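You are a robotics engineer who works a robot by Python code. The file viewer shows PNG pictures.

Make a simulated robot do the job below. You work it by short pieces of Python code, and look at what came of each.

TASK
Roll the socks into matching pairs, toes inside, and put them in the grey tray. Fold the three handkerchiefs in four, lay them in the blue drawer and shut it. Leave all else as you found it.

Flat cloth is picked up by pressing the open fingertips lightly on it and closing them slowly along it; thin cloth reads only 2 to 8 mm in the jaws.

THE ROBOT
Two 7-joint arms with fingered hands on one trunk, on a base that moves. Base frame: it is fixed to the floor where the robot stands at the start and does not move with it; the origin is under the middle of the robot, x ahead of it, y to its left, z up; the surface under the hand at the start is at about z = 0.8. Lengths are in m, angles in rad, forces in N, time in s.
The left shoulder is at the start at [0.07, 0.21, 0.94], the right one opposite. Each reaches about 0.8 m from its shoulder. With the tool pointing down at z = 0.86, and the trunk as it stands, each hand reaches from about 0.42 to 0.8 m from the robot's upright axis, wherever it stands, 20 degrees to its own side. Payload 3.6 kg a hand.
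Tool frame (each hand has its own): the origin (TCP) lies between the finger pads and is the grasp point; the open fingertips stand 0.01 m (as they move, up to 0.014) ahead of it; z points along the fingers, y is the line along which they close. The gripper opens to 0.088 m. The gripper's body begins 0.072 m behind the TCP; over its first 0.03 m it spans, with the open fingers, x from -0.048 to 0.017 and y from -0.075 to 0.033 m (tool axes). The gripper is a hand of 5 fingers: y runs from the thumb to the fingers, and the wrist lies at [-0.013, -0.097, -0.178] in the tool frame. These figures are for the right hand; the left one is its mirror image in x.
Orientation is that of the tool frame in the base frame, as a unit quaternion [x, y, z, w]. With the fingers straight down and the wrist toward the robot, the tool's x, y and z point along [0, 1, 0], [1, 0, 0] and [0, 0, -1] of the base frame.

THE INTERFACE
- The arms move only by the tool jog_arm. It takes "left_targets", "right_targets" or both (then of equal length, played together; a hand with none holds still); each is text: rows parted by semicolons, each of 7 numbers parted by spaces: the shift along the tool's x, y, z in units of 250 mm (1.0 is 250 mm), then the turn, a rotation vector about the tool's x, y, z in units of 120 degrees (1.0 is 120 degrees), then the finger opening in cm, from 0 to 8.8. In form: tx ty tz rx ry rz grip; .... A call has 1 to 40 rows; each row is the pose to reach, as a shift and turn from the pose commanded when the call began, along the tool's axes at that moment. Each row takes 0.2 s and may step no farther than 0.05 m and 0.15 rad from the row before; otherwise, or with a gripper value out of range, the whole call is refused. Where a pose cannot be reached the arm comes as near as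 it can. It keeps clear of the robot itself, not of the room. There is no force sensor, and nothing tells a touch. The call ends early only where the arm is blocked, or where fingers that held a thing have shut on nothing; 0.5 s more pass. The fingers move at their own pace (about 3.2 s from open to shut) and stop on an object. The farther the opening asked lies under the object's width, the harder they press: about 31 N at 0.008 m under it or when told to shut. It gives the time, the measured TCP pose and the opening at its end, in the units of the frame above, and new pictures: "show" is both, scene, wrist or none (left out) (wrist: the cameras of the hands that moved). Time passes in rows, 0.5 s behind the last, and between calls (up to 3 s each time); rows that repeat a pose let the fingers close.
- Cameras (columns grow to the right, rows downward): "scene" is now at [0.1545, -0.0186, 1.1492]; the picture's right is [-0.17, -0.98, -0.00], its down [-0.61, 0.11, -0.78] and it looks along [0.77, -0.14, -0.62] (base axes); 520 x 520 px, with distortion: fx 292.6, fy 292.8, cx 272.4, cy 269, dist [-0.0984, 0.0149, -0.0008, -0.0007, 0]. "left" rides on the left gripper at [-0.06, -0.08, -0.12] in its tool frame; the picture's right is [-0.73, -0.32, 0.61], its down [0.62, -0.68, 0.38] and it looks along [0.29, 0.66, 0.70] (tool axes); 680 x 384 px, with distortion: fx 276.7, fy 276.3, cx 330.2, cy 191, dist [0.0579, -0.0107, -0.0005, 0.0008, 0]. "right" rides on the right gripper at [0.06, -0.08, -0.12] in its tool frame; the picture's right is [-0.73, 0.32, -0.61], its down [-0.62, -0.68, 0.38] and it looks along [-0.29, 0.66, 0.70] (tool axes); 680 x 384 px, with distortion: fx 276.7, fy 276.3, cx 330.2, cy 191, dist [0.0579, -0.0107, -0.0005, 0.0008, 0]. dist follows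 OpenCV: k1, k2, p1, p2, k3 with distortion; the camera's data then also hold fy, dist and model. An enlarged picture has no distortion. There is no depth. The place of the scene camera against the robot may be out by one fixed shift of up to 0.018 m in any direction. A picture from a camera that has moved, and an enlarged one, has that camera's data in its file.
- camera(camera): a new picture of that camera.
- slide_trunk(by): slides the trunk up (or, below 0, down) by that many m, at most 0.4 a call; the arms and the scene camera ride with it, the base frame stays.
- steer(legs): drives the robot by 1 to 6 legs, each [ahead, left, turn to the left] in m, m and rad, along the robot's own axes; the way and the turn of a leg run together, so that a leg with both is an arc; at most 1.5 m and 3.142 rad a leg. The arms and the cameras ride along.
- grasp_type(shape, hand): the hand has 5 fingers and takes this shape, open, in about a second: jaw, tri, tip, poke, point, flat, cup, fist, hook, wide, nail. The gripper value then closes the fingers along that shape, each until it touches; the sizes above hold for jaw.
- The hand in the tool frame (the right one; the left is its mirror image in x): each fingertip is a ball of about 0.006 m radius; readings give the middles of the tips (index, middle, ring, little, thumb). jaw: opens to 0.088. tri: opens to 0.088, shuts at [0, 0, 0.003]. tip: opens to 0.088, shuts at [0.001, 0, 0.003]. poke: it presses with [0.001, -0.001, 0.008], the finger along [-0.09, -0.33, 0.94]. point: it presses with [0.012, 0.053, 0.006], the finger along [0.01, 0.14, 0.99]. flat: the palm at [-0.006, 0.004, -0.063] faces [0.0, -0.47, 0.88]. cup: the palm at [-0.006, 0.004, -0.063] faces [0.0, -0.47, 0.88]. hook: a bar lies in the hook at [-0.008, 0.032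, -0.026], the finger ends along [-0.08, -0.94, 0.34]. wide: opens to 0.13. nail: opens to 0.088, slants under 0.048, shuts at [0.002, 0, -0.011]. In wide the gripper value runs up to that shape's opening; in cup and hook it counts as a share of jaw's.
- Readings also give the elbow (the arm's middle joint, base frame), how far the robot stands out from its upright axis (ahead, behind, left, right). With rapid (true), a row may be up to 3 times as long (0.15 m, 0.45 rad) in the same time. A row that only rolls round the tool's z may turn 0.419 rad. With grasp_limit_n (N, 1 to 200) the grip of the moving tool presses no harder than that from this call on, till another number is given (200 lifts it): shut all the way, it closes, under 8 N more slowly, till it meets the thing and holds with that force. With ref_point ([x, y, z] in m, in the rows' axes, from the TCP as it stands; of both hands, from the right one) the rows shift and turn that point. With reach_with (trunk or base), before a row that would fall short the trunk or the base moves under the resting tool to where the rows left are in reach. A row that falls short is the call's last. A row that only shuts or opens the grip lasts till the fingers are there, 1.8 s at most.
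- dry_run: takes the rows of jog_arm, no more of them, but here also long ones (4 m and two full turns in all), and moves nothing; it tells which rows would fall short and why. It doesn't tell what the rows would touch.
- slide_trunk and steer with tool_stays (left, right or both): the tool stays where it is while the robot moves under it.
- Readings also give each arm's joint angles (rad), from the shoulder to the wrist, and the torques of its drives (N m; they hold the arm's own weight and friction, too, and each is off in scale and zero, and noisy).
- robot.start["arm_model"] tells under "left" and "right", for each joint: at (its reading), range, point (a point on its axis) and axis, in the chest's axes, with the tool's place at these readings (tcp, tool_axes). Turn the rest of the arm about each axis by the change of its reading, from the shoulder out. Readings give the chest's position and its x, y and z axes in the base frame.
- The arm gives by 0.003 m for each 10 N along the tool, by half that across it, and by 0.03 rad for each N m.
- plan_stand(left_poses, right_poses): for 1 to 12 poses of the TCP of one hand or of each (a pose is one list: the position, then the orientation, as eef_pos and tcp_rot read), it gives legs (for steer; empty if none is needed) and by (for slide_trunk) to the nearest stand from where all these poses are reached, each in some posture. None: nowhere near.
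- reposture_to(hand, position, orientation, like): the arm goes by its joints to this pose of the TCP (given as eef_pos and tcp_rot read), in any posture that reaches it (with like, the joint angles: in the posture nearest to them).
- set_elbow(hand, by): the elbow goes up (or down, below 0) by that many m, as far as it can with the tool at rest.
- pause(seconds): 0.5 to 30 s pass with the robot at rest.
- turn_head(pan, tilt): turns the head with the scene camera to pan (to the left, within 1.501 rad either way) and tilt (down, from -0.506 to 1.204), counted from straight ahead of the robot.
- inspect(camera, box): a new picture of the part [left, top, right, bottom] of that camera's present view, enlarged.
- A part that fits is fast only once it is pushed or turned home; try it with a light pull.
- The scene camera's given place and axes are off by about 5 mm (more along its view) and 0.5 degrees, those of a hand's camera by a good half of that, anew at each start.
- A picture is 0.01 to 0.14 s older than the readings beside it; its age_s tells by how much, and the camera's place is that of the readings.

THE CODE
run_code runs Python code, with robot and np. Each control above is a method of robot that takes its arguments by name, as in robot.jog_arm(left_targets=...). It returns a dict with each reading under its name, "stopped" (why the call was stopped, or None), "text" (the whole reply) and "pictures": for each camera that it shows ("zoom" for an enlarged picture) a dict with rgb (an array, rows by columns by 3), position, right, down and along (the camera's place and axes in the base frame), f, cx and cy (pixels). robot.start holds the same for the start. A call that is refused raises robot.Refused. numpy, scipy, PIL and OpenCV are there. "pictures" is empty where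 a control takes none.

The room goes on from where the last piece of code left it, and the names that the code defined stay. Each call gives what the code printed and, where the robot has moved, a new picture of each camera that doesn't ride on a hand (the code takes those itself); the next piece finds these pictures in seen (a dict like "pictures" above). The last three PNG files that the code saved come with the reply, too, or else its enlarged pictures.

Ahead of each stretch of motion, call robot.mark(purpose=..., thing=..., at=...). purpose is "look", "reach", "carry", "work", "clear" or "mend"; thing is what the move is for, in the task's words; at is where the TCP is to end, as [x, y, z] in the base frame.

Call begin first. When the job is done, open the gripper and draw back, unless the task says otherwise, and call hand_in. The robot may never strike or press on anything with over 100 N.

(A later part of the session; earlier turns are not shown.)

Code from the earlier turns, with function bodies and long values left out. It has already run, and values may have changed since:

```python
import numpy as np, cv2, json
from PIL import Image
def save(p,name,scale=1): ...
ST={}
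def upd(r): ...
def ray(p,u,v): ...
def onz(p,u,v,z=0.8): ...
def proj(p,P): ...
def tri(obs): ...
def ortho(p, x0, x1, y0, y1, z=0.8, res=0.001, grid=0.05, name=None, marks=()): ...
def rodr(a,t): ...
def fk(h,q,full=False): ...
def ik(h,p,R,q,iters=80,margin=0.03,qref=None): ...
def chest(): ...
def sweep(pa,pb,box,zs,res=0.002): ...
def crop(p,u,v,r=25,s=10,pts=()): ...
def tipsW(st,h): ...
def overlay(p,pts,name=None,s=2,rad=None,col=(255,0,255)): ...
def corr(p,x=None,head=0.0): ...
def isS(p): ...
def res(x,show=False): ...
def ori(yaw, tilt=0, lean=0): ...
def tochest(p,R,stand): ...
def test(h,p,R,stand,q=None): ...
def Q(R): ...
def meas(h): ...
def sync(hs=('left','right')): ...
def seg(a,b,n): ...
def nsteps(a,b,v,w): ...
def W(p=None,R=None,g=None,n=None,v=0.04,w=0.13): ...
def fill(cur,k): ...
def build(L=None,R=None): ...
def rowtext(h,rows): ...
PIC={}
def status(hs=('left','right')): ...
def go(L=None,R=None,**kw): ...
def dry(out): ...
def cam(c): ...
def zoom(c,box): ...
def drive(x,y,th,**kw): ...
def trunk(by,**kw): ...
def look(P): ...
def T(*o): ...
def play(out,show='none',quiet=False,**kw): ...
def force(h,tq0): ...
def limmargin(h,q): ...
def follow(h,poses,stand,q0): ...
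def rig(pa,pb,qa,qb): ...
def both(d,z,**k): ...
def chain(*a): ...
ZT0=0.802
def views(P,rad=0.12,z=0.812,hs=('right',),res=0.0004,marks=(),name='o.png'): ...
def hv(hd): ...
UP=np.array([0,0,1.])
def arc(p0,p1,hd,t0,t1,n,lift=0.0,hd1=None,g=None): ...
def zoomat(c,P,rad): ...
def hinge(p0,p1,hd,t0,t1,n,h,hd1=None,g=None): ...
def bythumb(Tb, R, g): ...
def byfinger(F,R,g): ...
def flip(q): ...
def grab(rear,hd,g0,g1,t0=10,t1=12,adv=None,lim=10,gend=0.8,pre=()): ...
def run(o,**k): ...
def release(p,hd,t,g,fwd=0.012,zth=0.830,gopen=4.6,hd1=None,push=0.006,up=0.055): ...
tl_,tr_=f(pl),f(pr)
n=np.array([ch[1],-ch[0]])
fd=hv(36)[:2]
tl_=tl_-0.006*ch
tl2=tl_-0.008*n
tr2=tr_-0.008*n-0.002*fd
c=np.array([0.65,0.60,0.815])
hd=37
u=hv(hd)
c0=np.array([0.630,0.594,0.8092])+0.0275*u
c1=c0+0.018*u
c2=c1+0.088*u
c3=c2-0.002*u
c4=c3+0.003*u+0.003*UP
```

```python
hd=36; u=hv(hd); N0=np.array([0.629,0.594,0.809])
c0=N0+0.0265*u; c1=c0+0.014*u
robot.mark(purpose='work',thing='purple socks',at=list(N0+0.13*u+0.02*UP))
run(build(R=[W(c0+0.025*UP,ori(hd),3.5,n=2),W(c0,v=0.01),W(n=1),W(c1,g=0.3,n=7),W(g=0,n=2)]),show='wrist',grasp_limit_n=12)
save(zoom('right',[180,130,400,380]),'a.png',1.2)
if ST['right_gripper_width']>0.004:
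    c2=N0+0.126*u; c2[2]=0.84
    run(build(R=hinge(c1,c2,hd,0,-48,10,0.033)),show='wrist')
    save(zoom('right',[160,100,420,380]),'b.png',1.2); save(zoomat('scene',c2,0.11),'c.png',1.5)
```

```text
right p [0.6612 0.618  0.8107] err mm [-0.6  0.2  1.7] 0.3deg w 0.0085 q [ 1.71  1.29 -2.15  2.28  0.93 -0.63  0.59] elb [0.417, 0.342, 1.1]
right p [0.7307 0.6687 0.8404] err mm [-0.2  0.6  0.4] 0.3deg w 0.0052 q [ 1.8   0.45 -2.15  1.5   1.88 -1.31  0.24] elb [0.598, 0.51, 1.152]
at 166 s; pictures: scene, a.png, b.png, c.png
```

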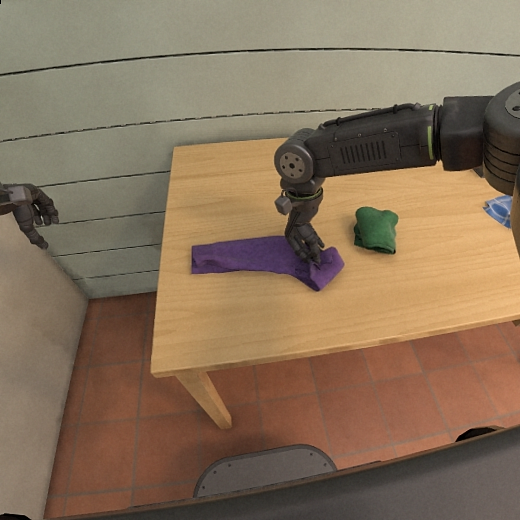

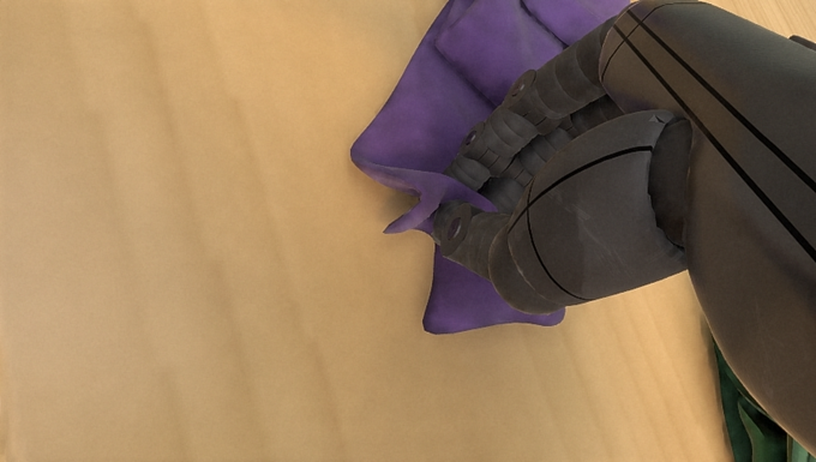

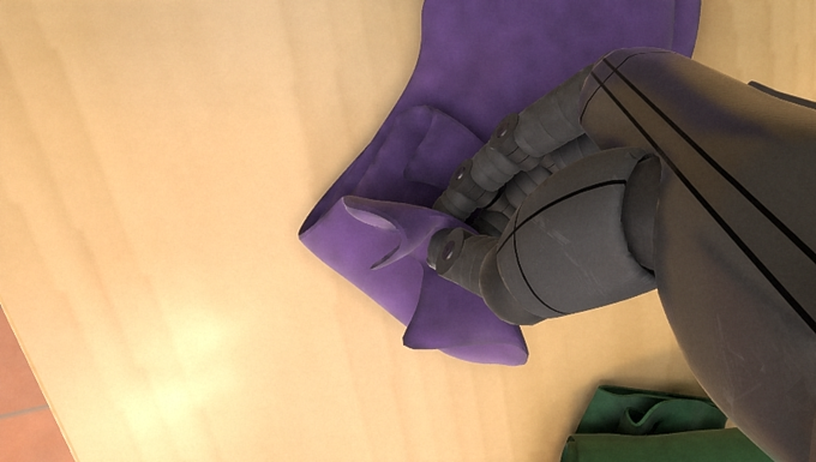

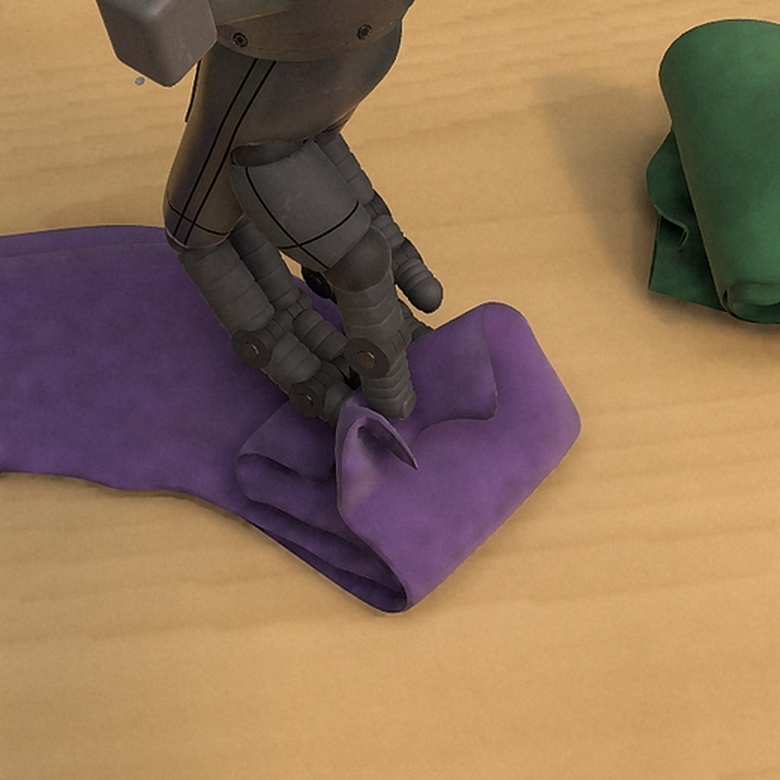

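```python
c3=c2+0.016*u; c3[2]=0.829
c4=c3+0.003*u+0.004*UP
run(build(R=[W(c3,ori(hd,-44),v=0.008),W(c4,g=1.8,n=4),W(c4+0.025*u+0.006*UP,ori(hd,-36),g=2.8,v=0.01),W(c4+0.03*u+0.04*UP,ori(hd,-22),g=4.5,v=0.02),W(c4-0.03*u+0.055*UP,ori(hd,5),g=5)]),show='wrist')
save(zoomat('scene',c2,0.1),'b.png',1.5); ps=views([0.75,0.69,0.81],z=0.815)
```

```text
right p [0.7214 0.6623 0.8883] err mm [-0.6  0.7  0.3] 0.1deg w 0.05 q [ 1.91  1.11 -2.11  2.21  1.11 -0.64  0.65] elb [0.464, 0.364, 1.139]
at 170 s; pictures: scene, b.png, o.png
```

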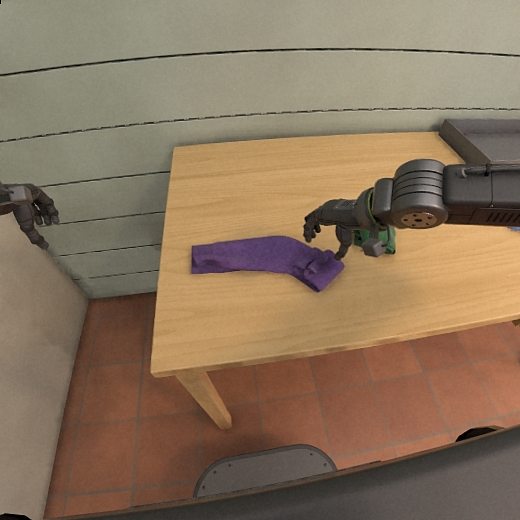

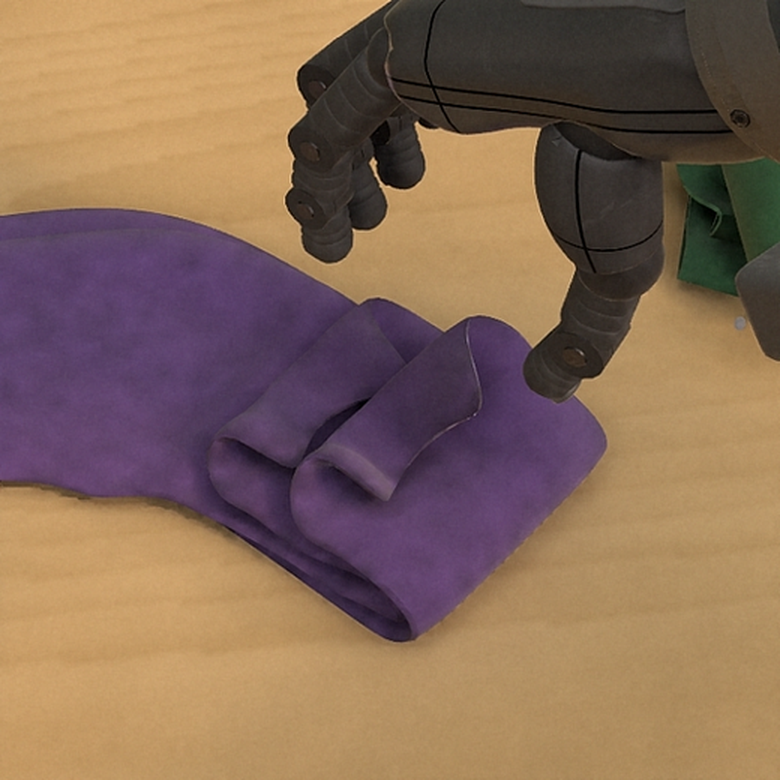

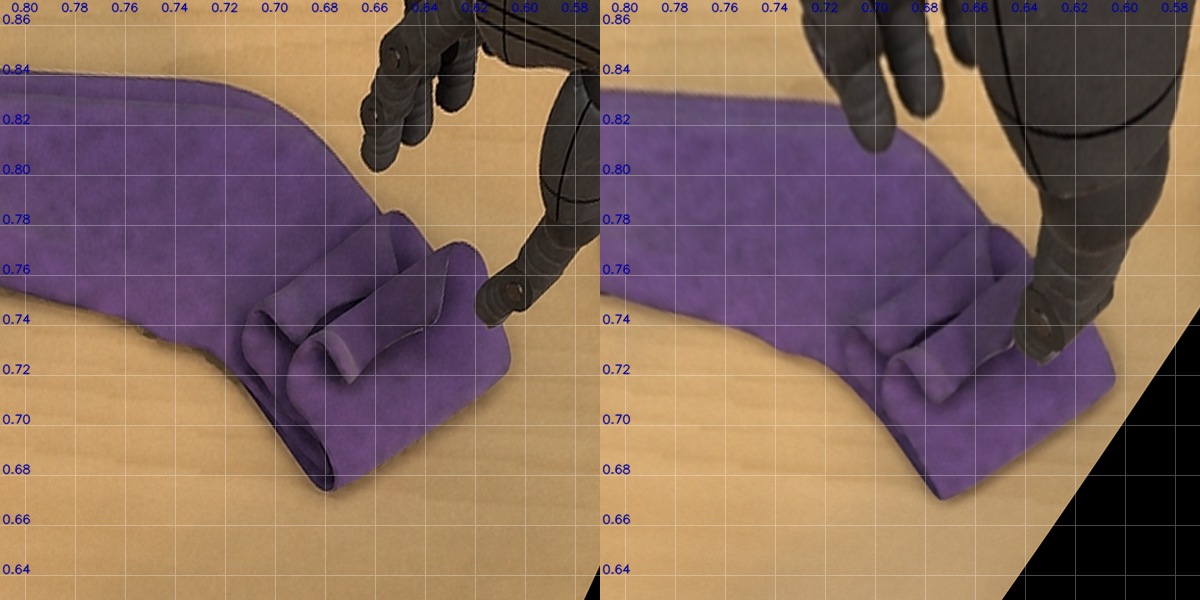

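```python
robot.mark(purpose='work',thing='purple socks',at=[0.757,0.695,0.835])
p1=grab([0.692,0.641],34,4.8,1.6,t0=14,t1=16,adv=0.024)
save(zoomat('scene',p1,0.1),'a.png',1.2)
p2=np.array([0.757,0.697,0.838])
run(build(R=hinge(p1,p2,34,16,-55,11,0.024,hd1=52)),show='wrist')
save(zoom('right',[160,100,420,380]),'b.png',1.2); save(zoomat('scene',p2,0.1),'c.png',1.5)
```

```text
right p [0.7138 0.6561 0.8146] err mm [-0.1  0.3  1.2] 0.3deg w 0.0152 q [ 1.47  1.21 -1.98  2.21  0.37 -0.46  1.07] elb [0.44, 0.351, 1.076]
right p [0.7565 0.698  0.8385] err mm [-0.5  1.   0.5] 0.2deg w 0.0107 q [ 1.78  0.19 -2.23  1.25  1.99 -1.39 -0.07] elb [0.622, 0.585, 1.148]
at 177 s; pictures: scene, a.png, b.png, c.png
```

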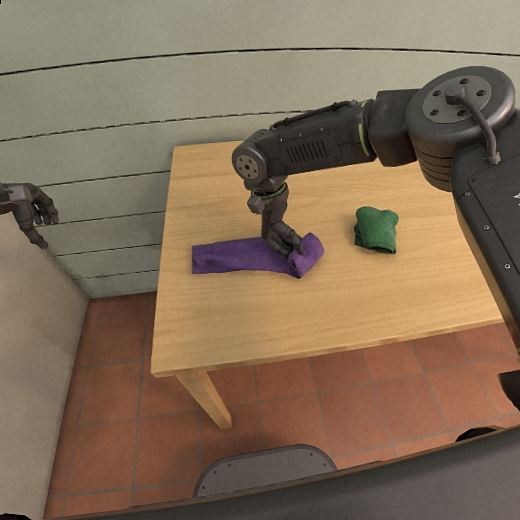

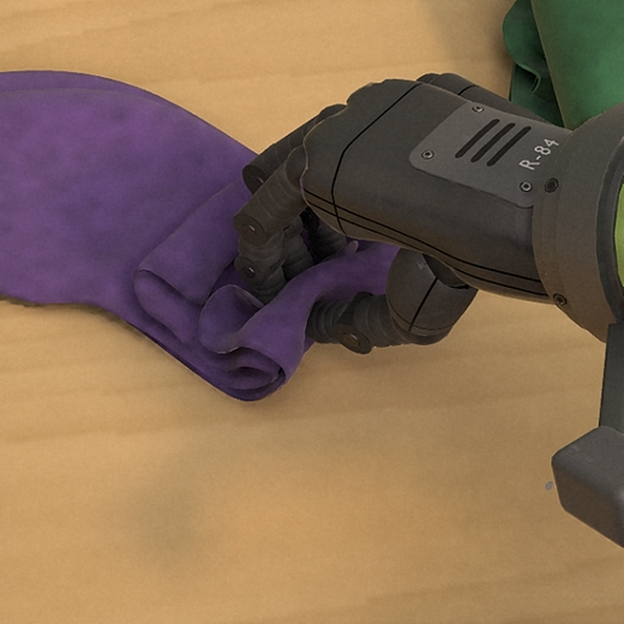

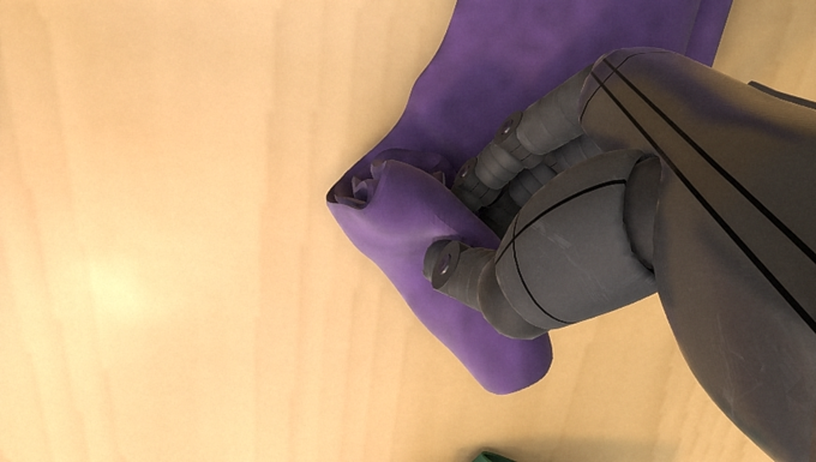

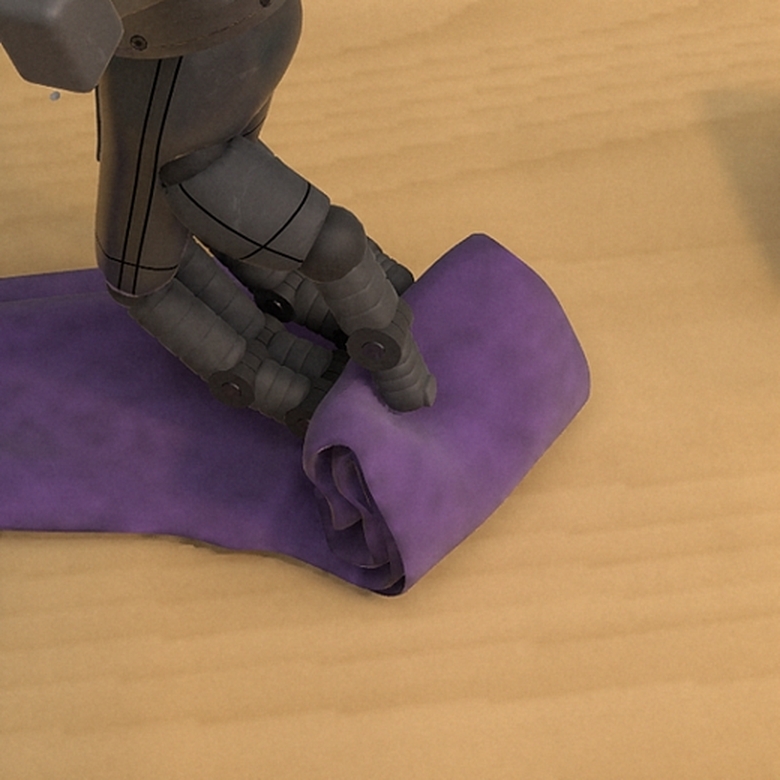

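```python
run(build(R=release(p2,52,-55,1.07,fwd=0.022,zth=0.829,hd1=58,gopen=3.8,push=0.006)),show='wrist')
c=np.array([0.77,0.71,0.82])
save(zoomat('right',c,0.09),'a.png',1.2); save(zoomat('scene',c,0.1),'b.png',1.5); ps=views([0.78,0.73,0.81],z=0.815)
```

```text
right p [0.7753 0.7275 0.8838] err mm [0.4 0.2 0.5] 0.2deg w 0.0481 q [ 1.8   0.82 -2.03  1.86  1.73 -0.52 -0.13] elb [0.5361, 0.418, 1.142]
at 180 s; pictures: scene, a.png, b.png, o.png
```

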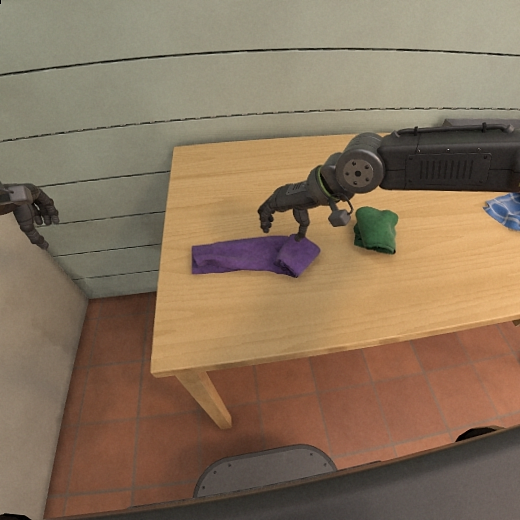

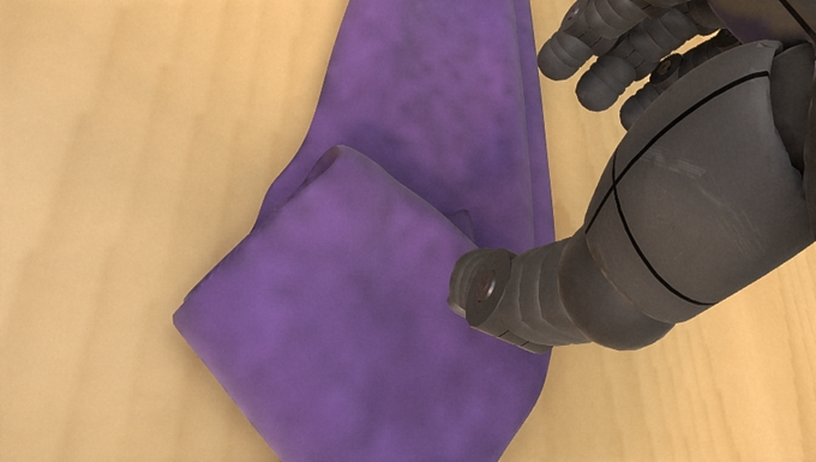

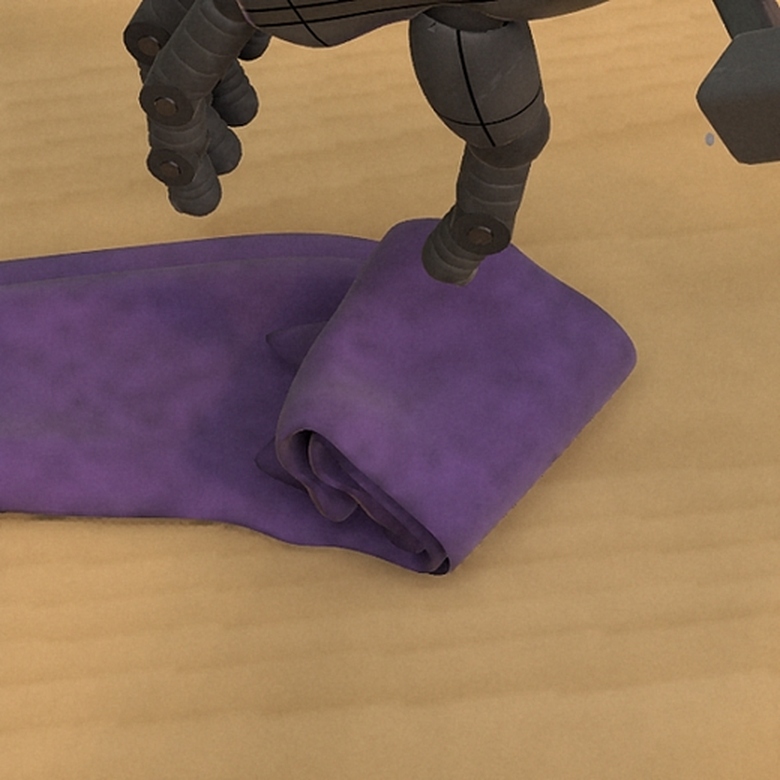

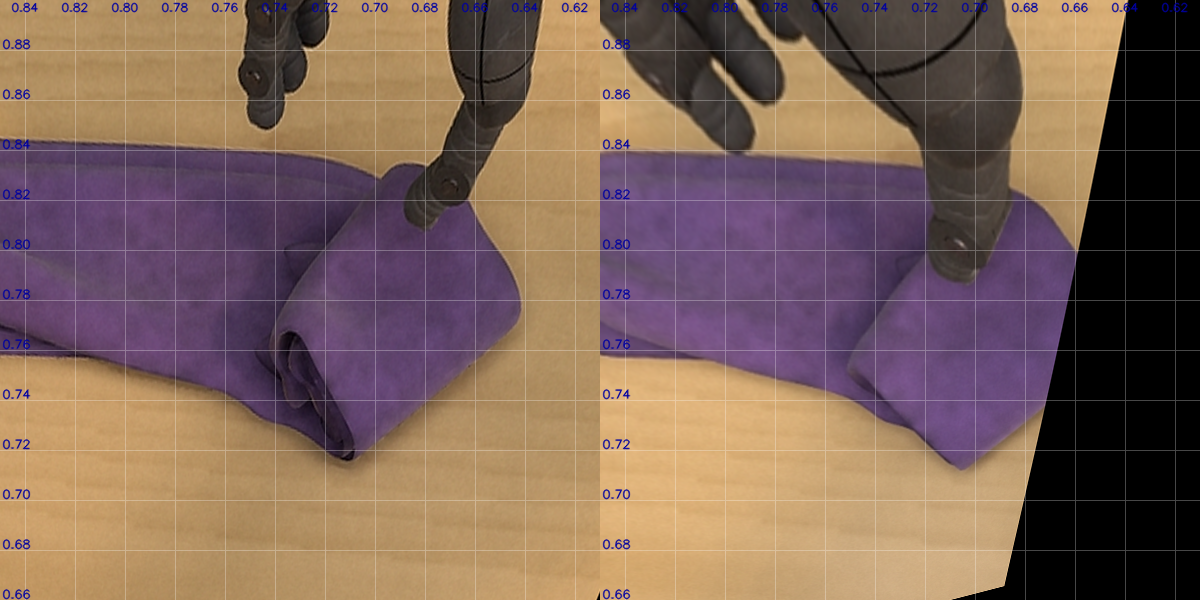

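```python
robot.mark(purpose='work',thing='purple socks',at=[0.79,0.755,0.835])
p1=grab([0.738,0.677],44,6.9,2.4,t0=7,t1=14)
save(zoomat('scene',p1,0.1),'a.png',1.2)
p2=np.array([0.788,0.745,0.838])
run(build(R=hinge(p1,p2,44,14,-56,12,0.016,hd1=84)),show='wrist')
save(zoom('right',[160,100,420,380]),'b.png',1.2); save(zoomat('scene',p2,0.1),'c.png',1.5)
```

```text
right p [0.7685 0.7066 0.8142] err mm [-0.   0.1  0.3] 0.3deg w 0.0166 q [ 1.53  0.95 -1.97  1.96  0.8  -0.36  0.69] elb [0.51, 0.392, 1.081]
right p [0.7881 0.7457 0.8387] err mm [0.1 0.7 0.7] 0.2deg w 0.0159 q [ 1.77  0.   -2.22  1.15  1.89 -1.38 -0.49] elb [0.626, 0.643, 1.143]
at 188 s; pictures: scene, a.png, b.png, c.png
```

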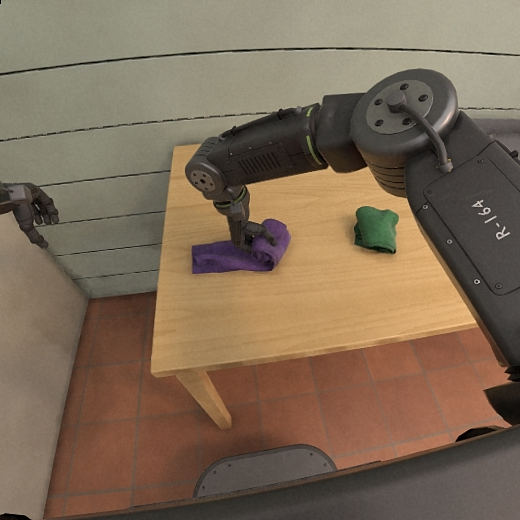

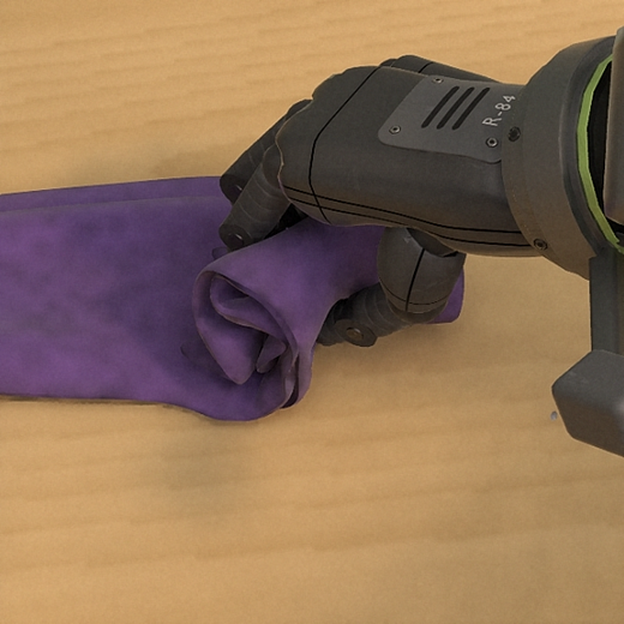

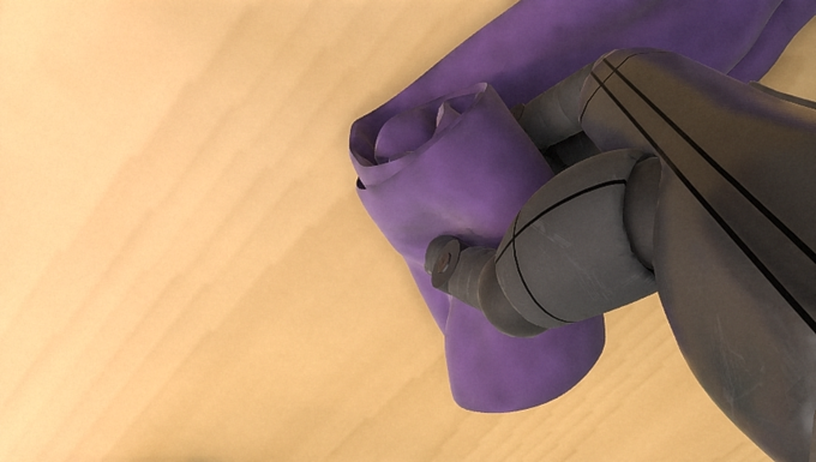

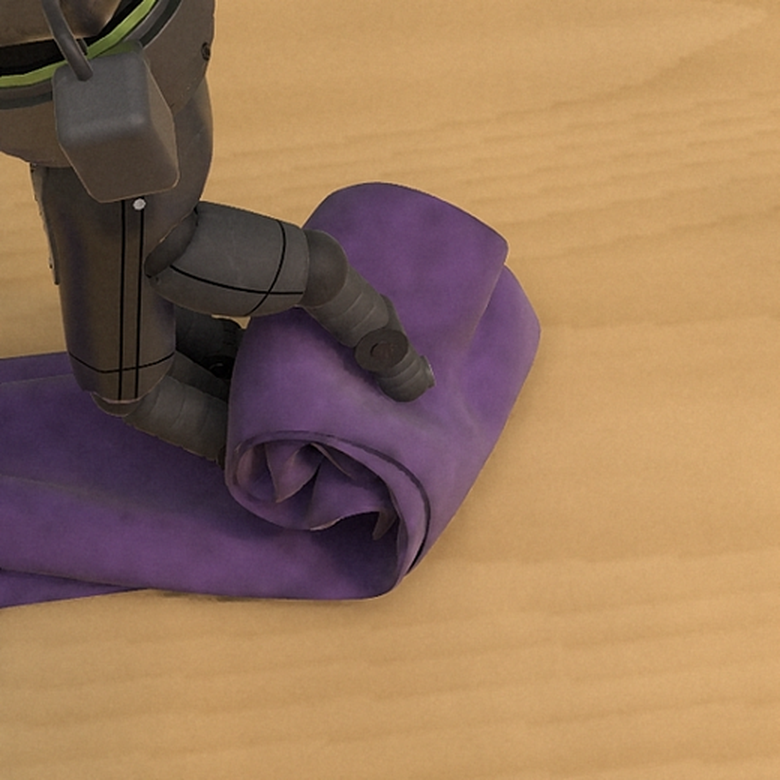

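```python
status(['right'])
run(build(R=release(p2,84,-56,1.5,fwd=0.010,zth=0.834,hd1=88,gopen=4.6,push=0.006)),show='wrist')
c=np.array([0.79,0.765,0.82])
save(zoomat('right',c,0.09),'a.png',1.2); save(zoomat('scene',c,0.1),'b.png',1.5); ps=views([0.79,0.81,0.81],z=0.815)
```

```text
right p [0.7881 0.7457 0.8387] err mm [0.1 0.7 0.7] 0.2deg w 0.0159 q [ 1.77  0.   -2.22  1.15  1.89 -1.38 -0.49] elb [0.626, 0.643, 1.143]
right p [0.7888 0.7715 0.8881] err mm [0.6 0.4 0.2] 0.2deg w 0.0566 q [ 1.61  0.63 -1.76  1.51  2.2  -0.89 -0.96] elb [0.579, 0.466, 1.106]
at 191 s; pictures: scene, a.png, b.png, o.png
```

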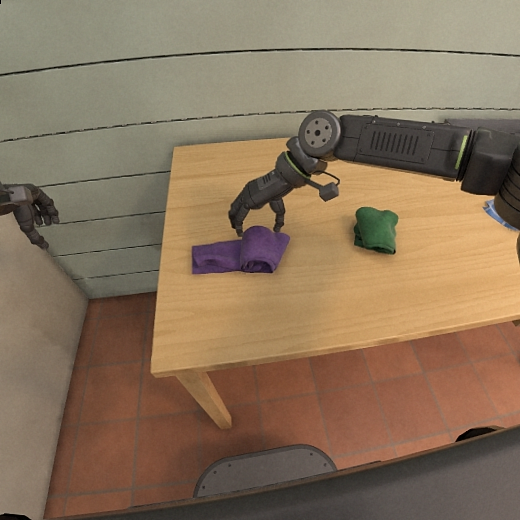

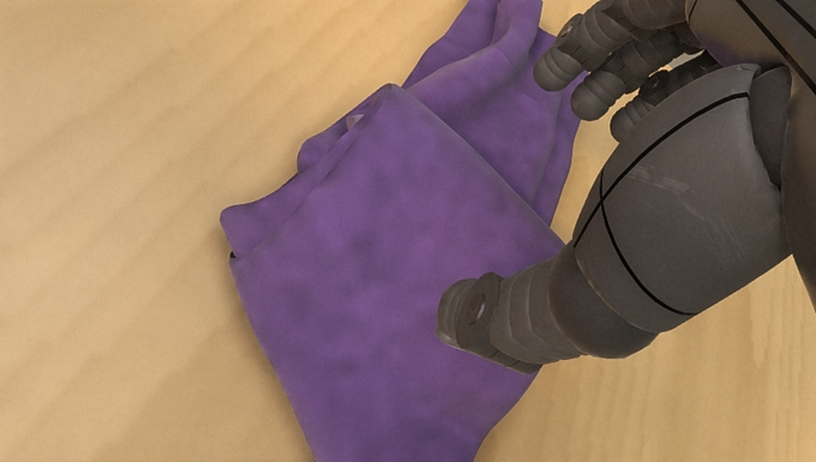

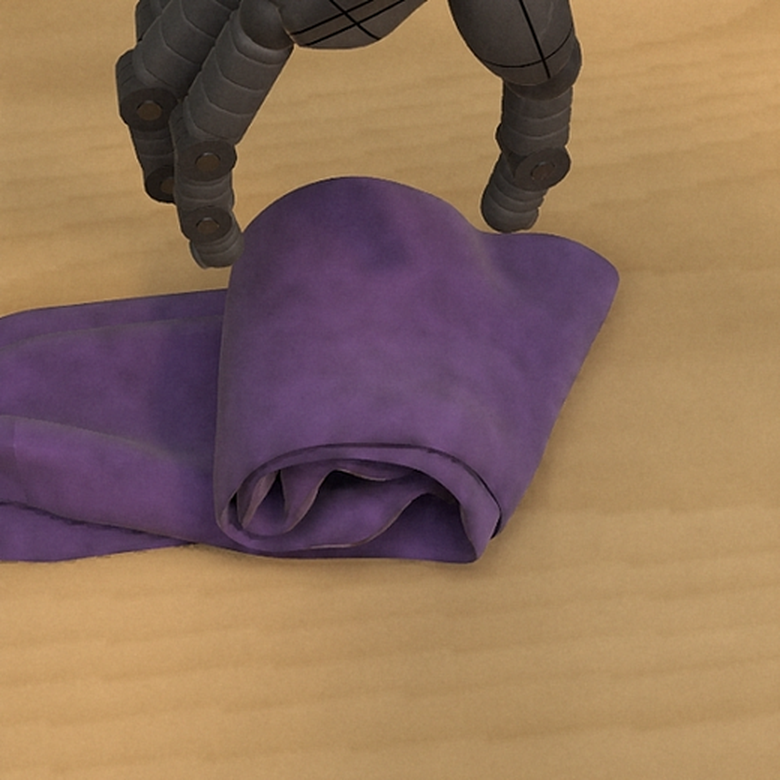

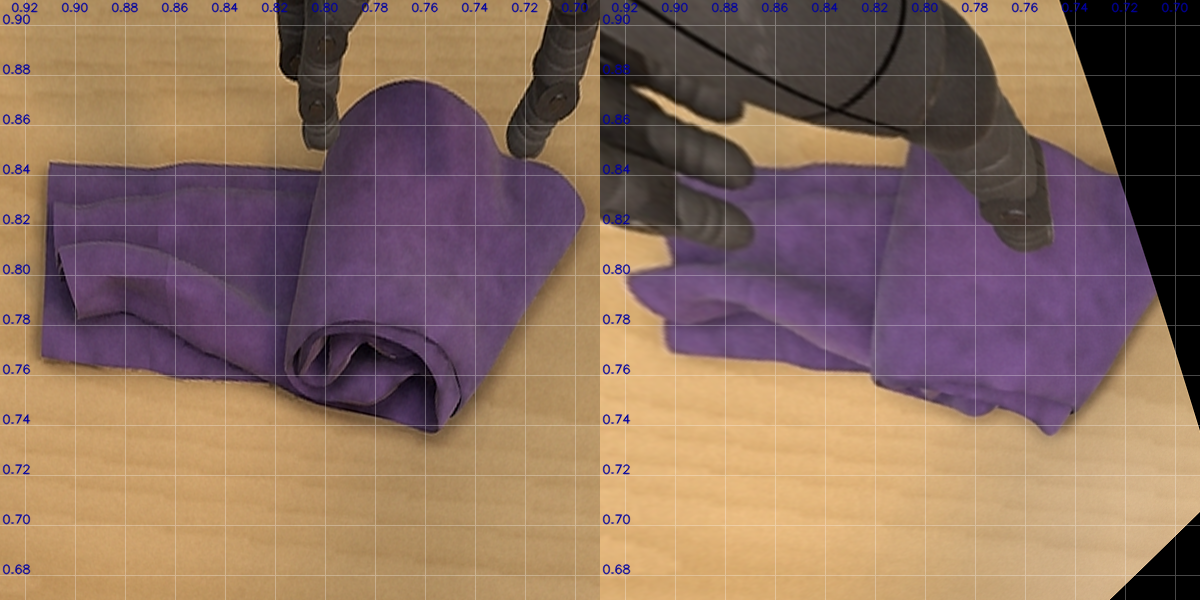

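```python
robot.mark(purpose='work',thing='purple socks',at=[0.80,0.815,0.84])
p1=grab([0.789,0.717],80,8.7,3.0,t0=6,t1=18,adv=0.05)
save(zoomat('scene',p1,0.1),'a.png',1.2)
p2=np.array([0.797,0.813,0.840])
run(build(R=hinge(p1,p2,80,18,-52,12,0.014,hd1=90)),show='wrist')
save(zoom('right',[160,100,420,380]),'b.png',1.2); save(zoomat('scene',p2,0.1),'c.png',1.5)
```

```text
right p [0.7987 0.7749 0.8165] err mm [-0.5 -0.   0.5] 0.3deg w 0.0196 q [ 1.32  0.68 -1.64  1.47  2.27 -0.67 -1.16] elb [0.561, 0.453, 1.034]
right p [0.7972 0.8142 0.8396] err mm [ 0.2  1.2 -0.4] 0.2deg w 0.0133 q [ 1.7  -0.13 -2.12  0.98  1.86 -1.41 -0.58] elb [0.624, 0.686, 1.123]
at 200 s; pictures: scene, a.png, b.png, c.png
```

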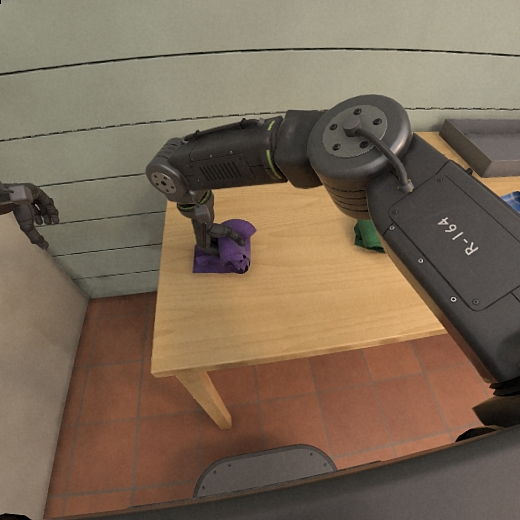

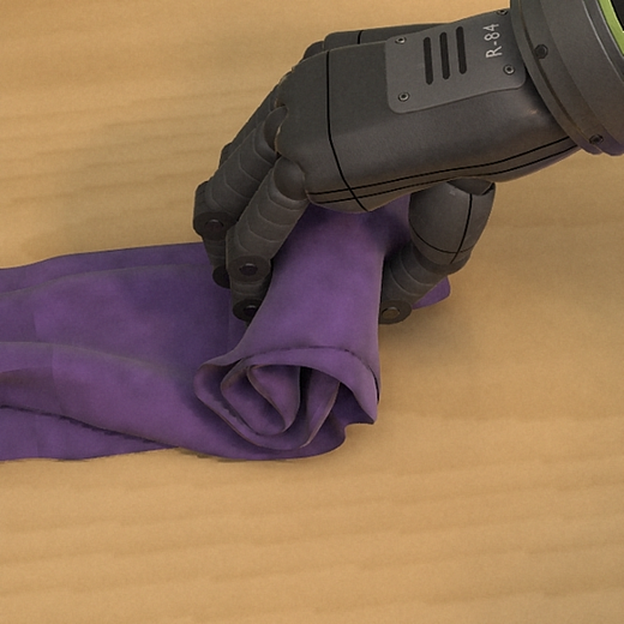

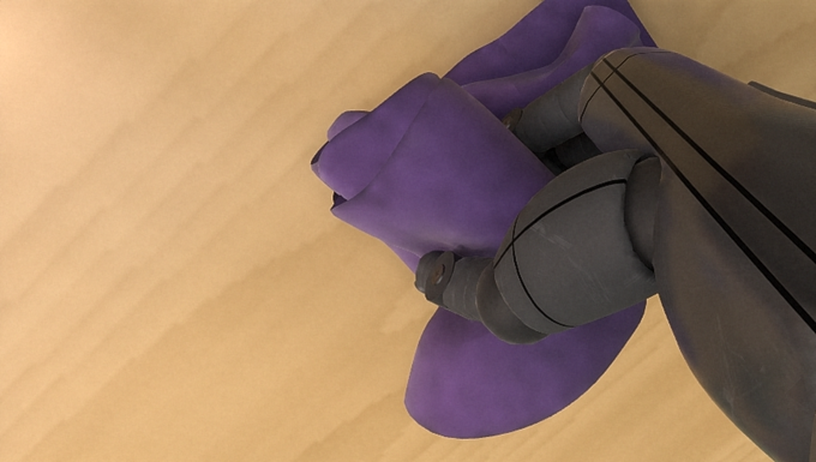

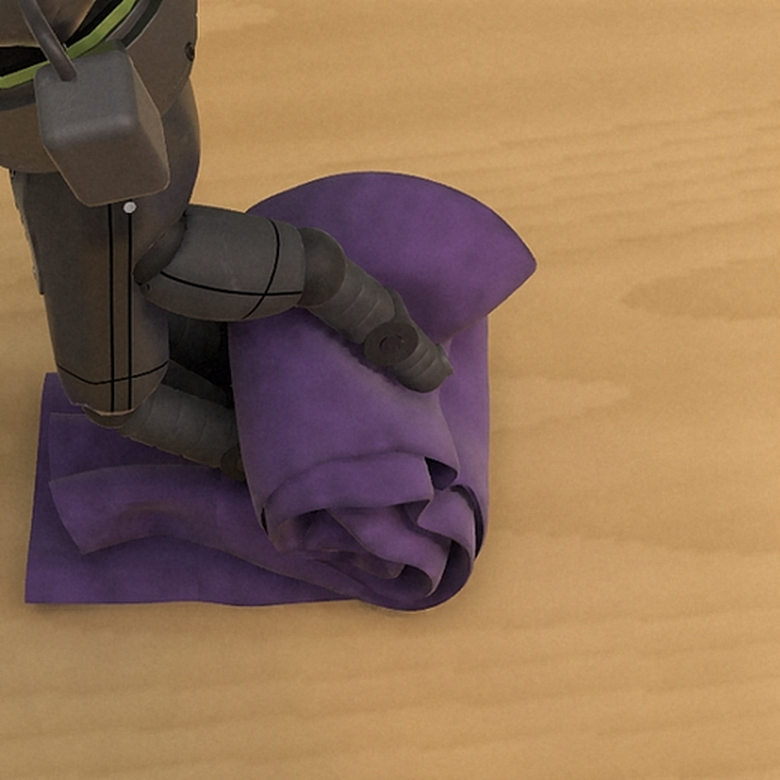

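```python
run(build(R=release(p2,90,-52,1.33,fwd=0.010,zth=0.836,hd1=90,gopen=5.0,push=0.006)),show='wrist')
c=np.array([0.80,0.835,0.82])
save(zoomat('right',c,0.09),'a.png',1.2); save(zoomat('scene',c,0.1),'b.png',1.5); ps=views([0.80,0.84,0.81],z=0.815)
```

```text
right p [0.7972 0.8417 0.8895] err mm [ 0.2  0.8 -0.2] 0.3deg w 0.0633 q [ 1.52  0.44 -1.62  1.39  2.07 -0.94 -0.86] elb [0.606, 0.518, 1.085]
at 204 s; pictures: scene, a.png, b.png, o.png
```

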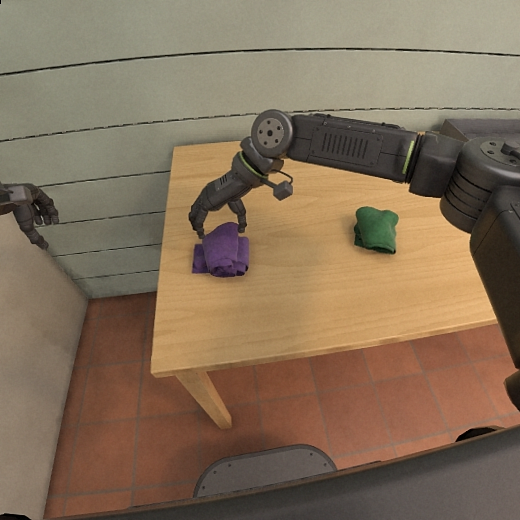

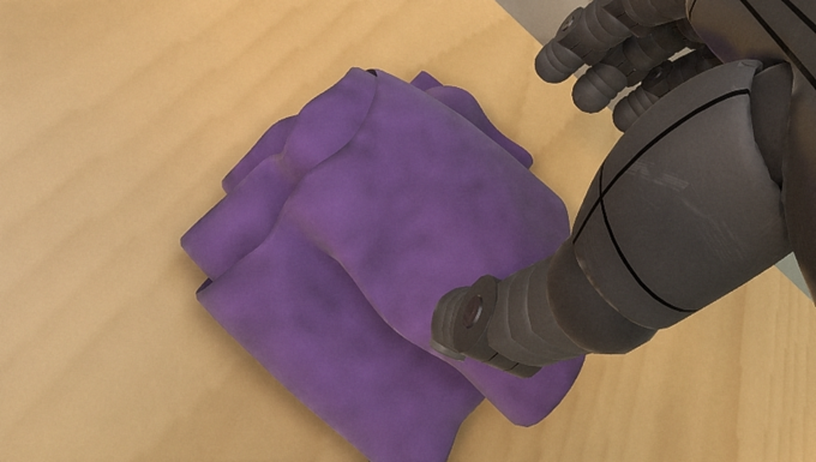

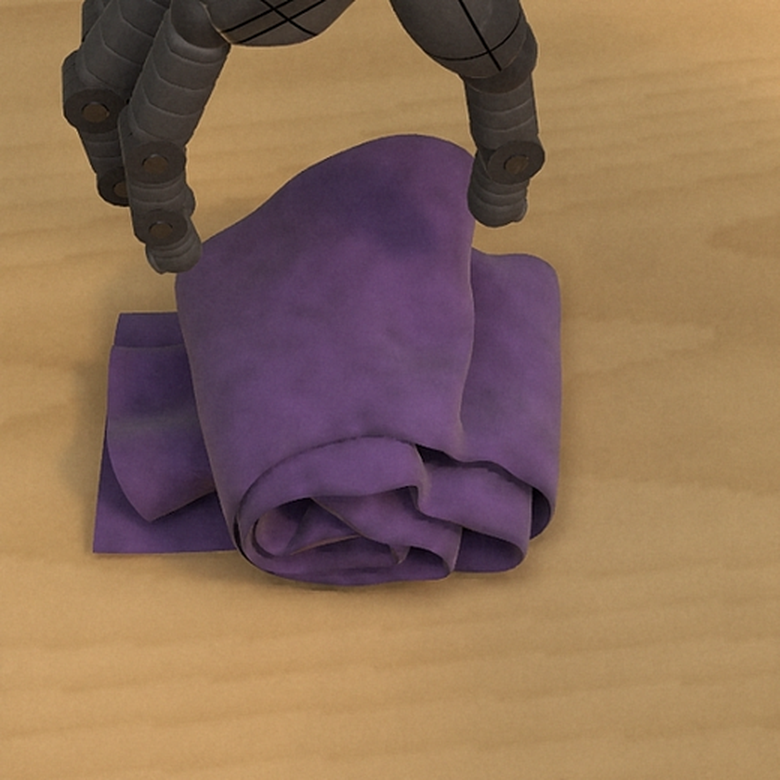

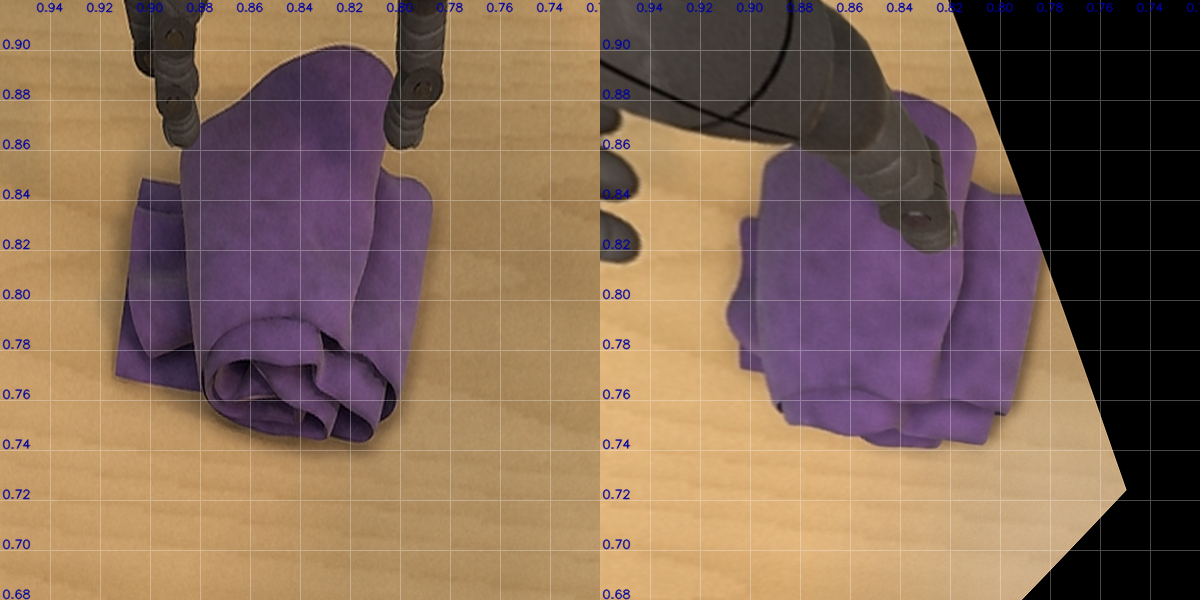

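```python
def enh(p,name,s=1.8,gam=0.6):
    im=np.array(p['rgb']).astype(np.float32)/255
    im=(255*np.clip(im**gam,0,1)).astype(np.uint8)
    lab=cv2.cvtColor(im,cv2.COLOR_RGB2LAB); lab[...,0]=cv2.createCLAHE(3.0,(4,4)).apply(lab[...,0]); im=cv2.cvtColor(lab,cv2.COLOR_LAB2RGB)
    Image.fromarray(cv2.resize(im,None,fx=s,fy=s,interpolation=cv2.INTER_CUBIC)).save(name)
enh(zoomat('scene',[0.765,0.85,0.82],0.07),'a.png')
enh(zoomat('scene',[0.76,0.51,0.82],0.08),'b.png')
```

```text
at 204 s; pictures: a.png, b.png
```

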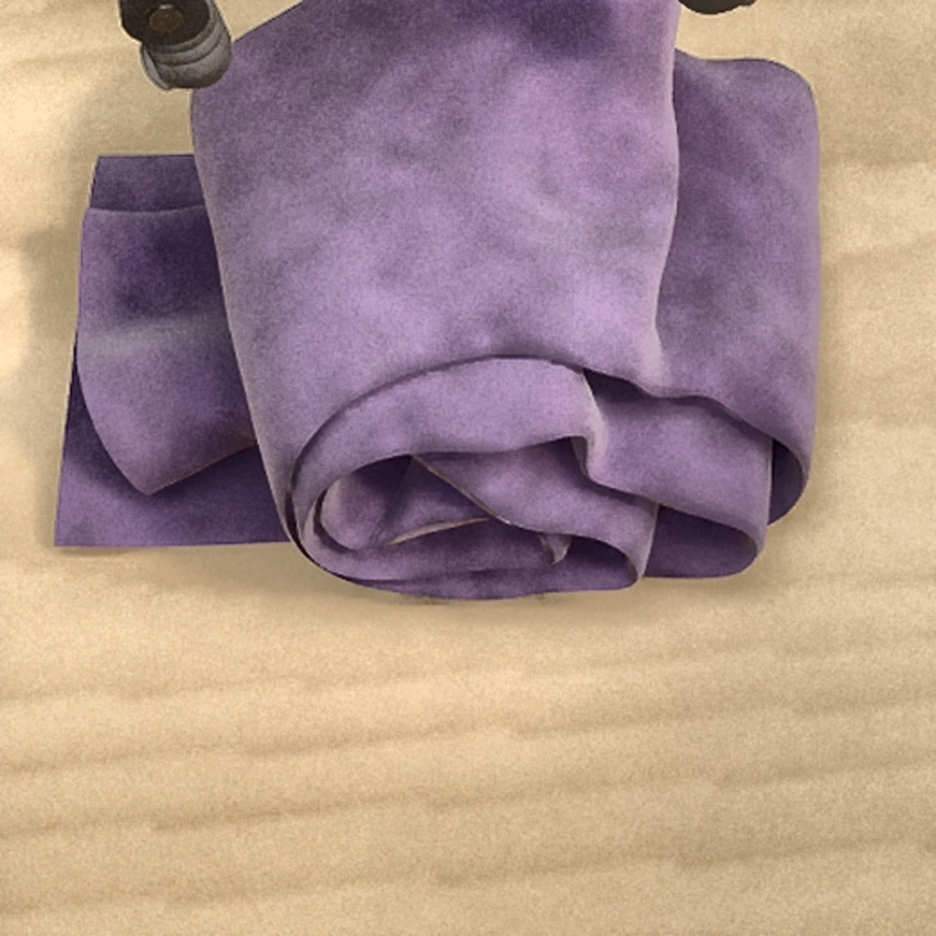

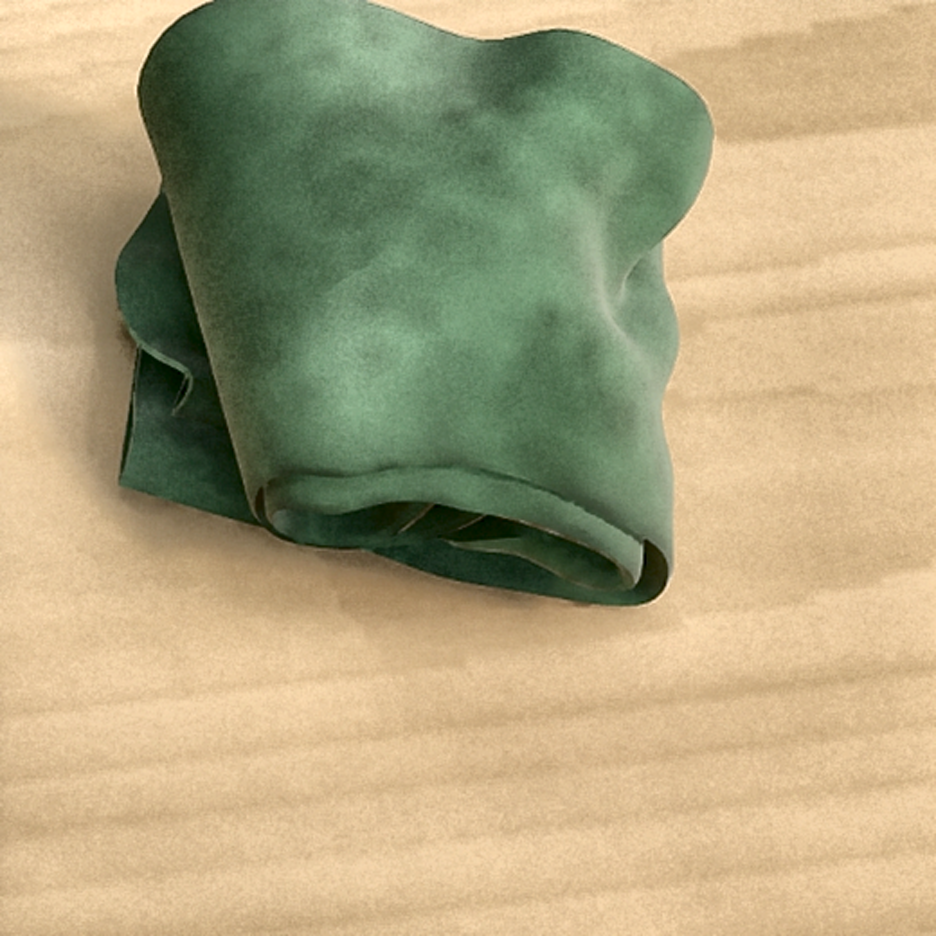

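```python
def spread(xy,hd,gend=8.8,h=0.008,g0=0.6,back=0.025,pre=(),hd1=None):
    u=hv(hd); Tb=np.array([xy[0],xy[1],ZT0+0.0055]); hd1=hd if hd1 is None else hd1
    def pose(g,T=Tb,s=0):
        t=min(28,np.degrees(np.arcsin(min(1,h/(g/100+0.012))))); R=ori(hd+(hd1-hd)*s,t); return bythumb(T,R,g),R
    p,R=pose(g0)
    ks=list(pre)+[W(p-back*u+0.035*UP,R,g0),W(p-0.5*back*u+0.006*UP,v=0.015),W(p,v=0.008)]
    gs=np.linspace(g0,gend,int((gend-g0)/0.5)+1)[1:]
    for i,g in enumerate(gs):
        p,R=pose(g,s=(i+1)/len(gs)); ks.append(W(p,R,min(8.8,g+0.3),w=0.149))
    ks.append(W(n=1))
    return ks
robot.mark(purpose='mend',thing='purple socks',at=[0.797,0.85,0.815])
o=build(L=[W([0.80,1.05,0.93],ori(-40,8),2.5),W([0.80,0.97,0.89],ori(-92,24),0.6)],R=[W([0.78,0.72,0.93],ori(70,5),4.5),W([0.72,0.47,0.94],ori(40,0),3.0)])
run(o)
ks=spread([0.798,0.902],-92)
run(build(L=ks),show='wrist')
save(PIC['left'],'a.png',1.2); save(zoomat('scene',[0.79,0.79,0.82],0.16),'b.png',1.6)
```

```text
left p [0.7996 0.9703 0.89  ] err mm [-0.4  0.3  0. ] 0.1deg w 0.0063 q [ 1.37  0.9  -1.54  1.43  2.53 -1.02 -1.42] elb [0.559, 1.266, 1.058]
right p [0.7189 0.47   0.9397] err mm [-1.1  0.  -0.3] 0.2deg w 0.0289 q [ 1.75  1.47 -1.7   1.86  1.85 -1.01 -0.43] elb [0.366, 0.33, 1.107]
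left p [0.7961 0.852  0.814 ] err mm [-0.1  0.1  0.5] 0.2deg w 0.0784 q [ 1.46  0.53 -1.77  1.41  2.12 -0.79 -0.98] elb [0.622, 1.173, 1.064]
at 213 s; pictures: scene, a.png, b.png
```

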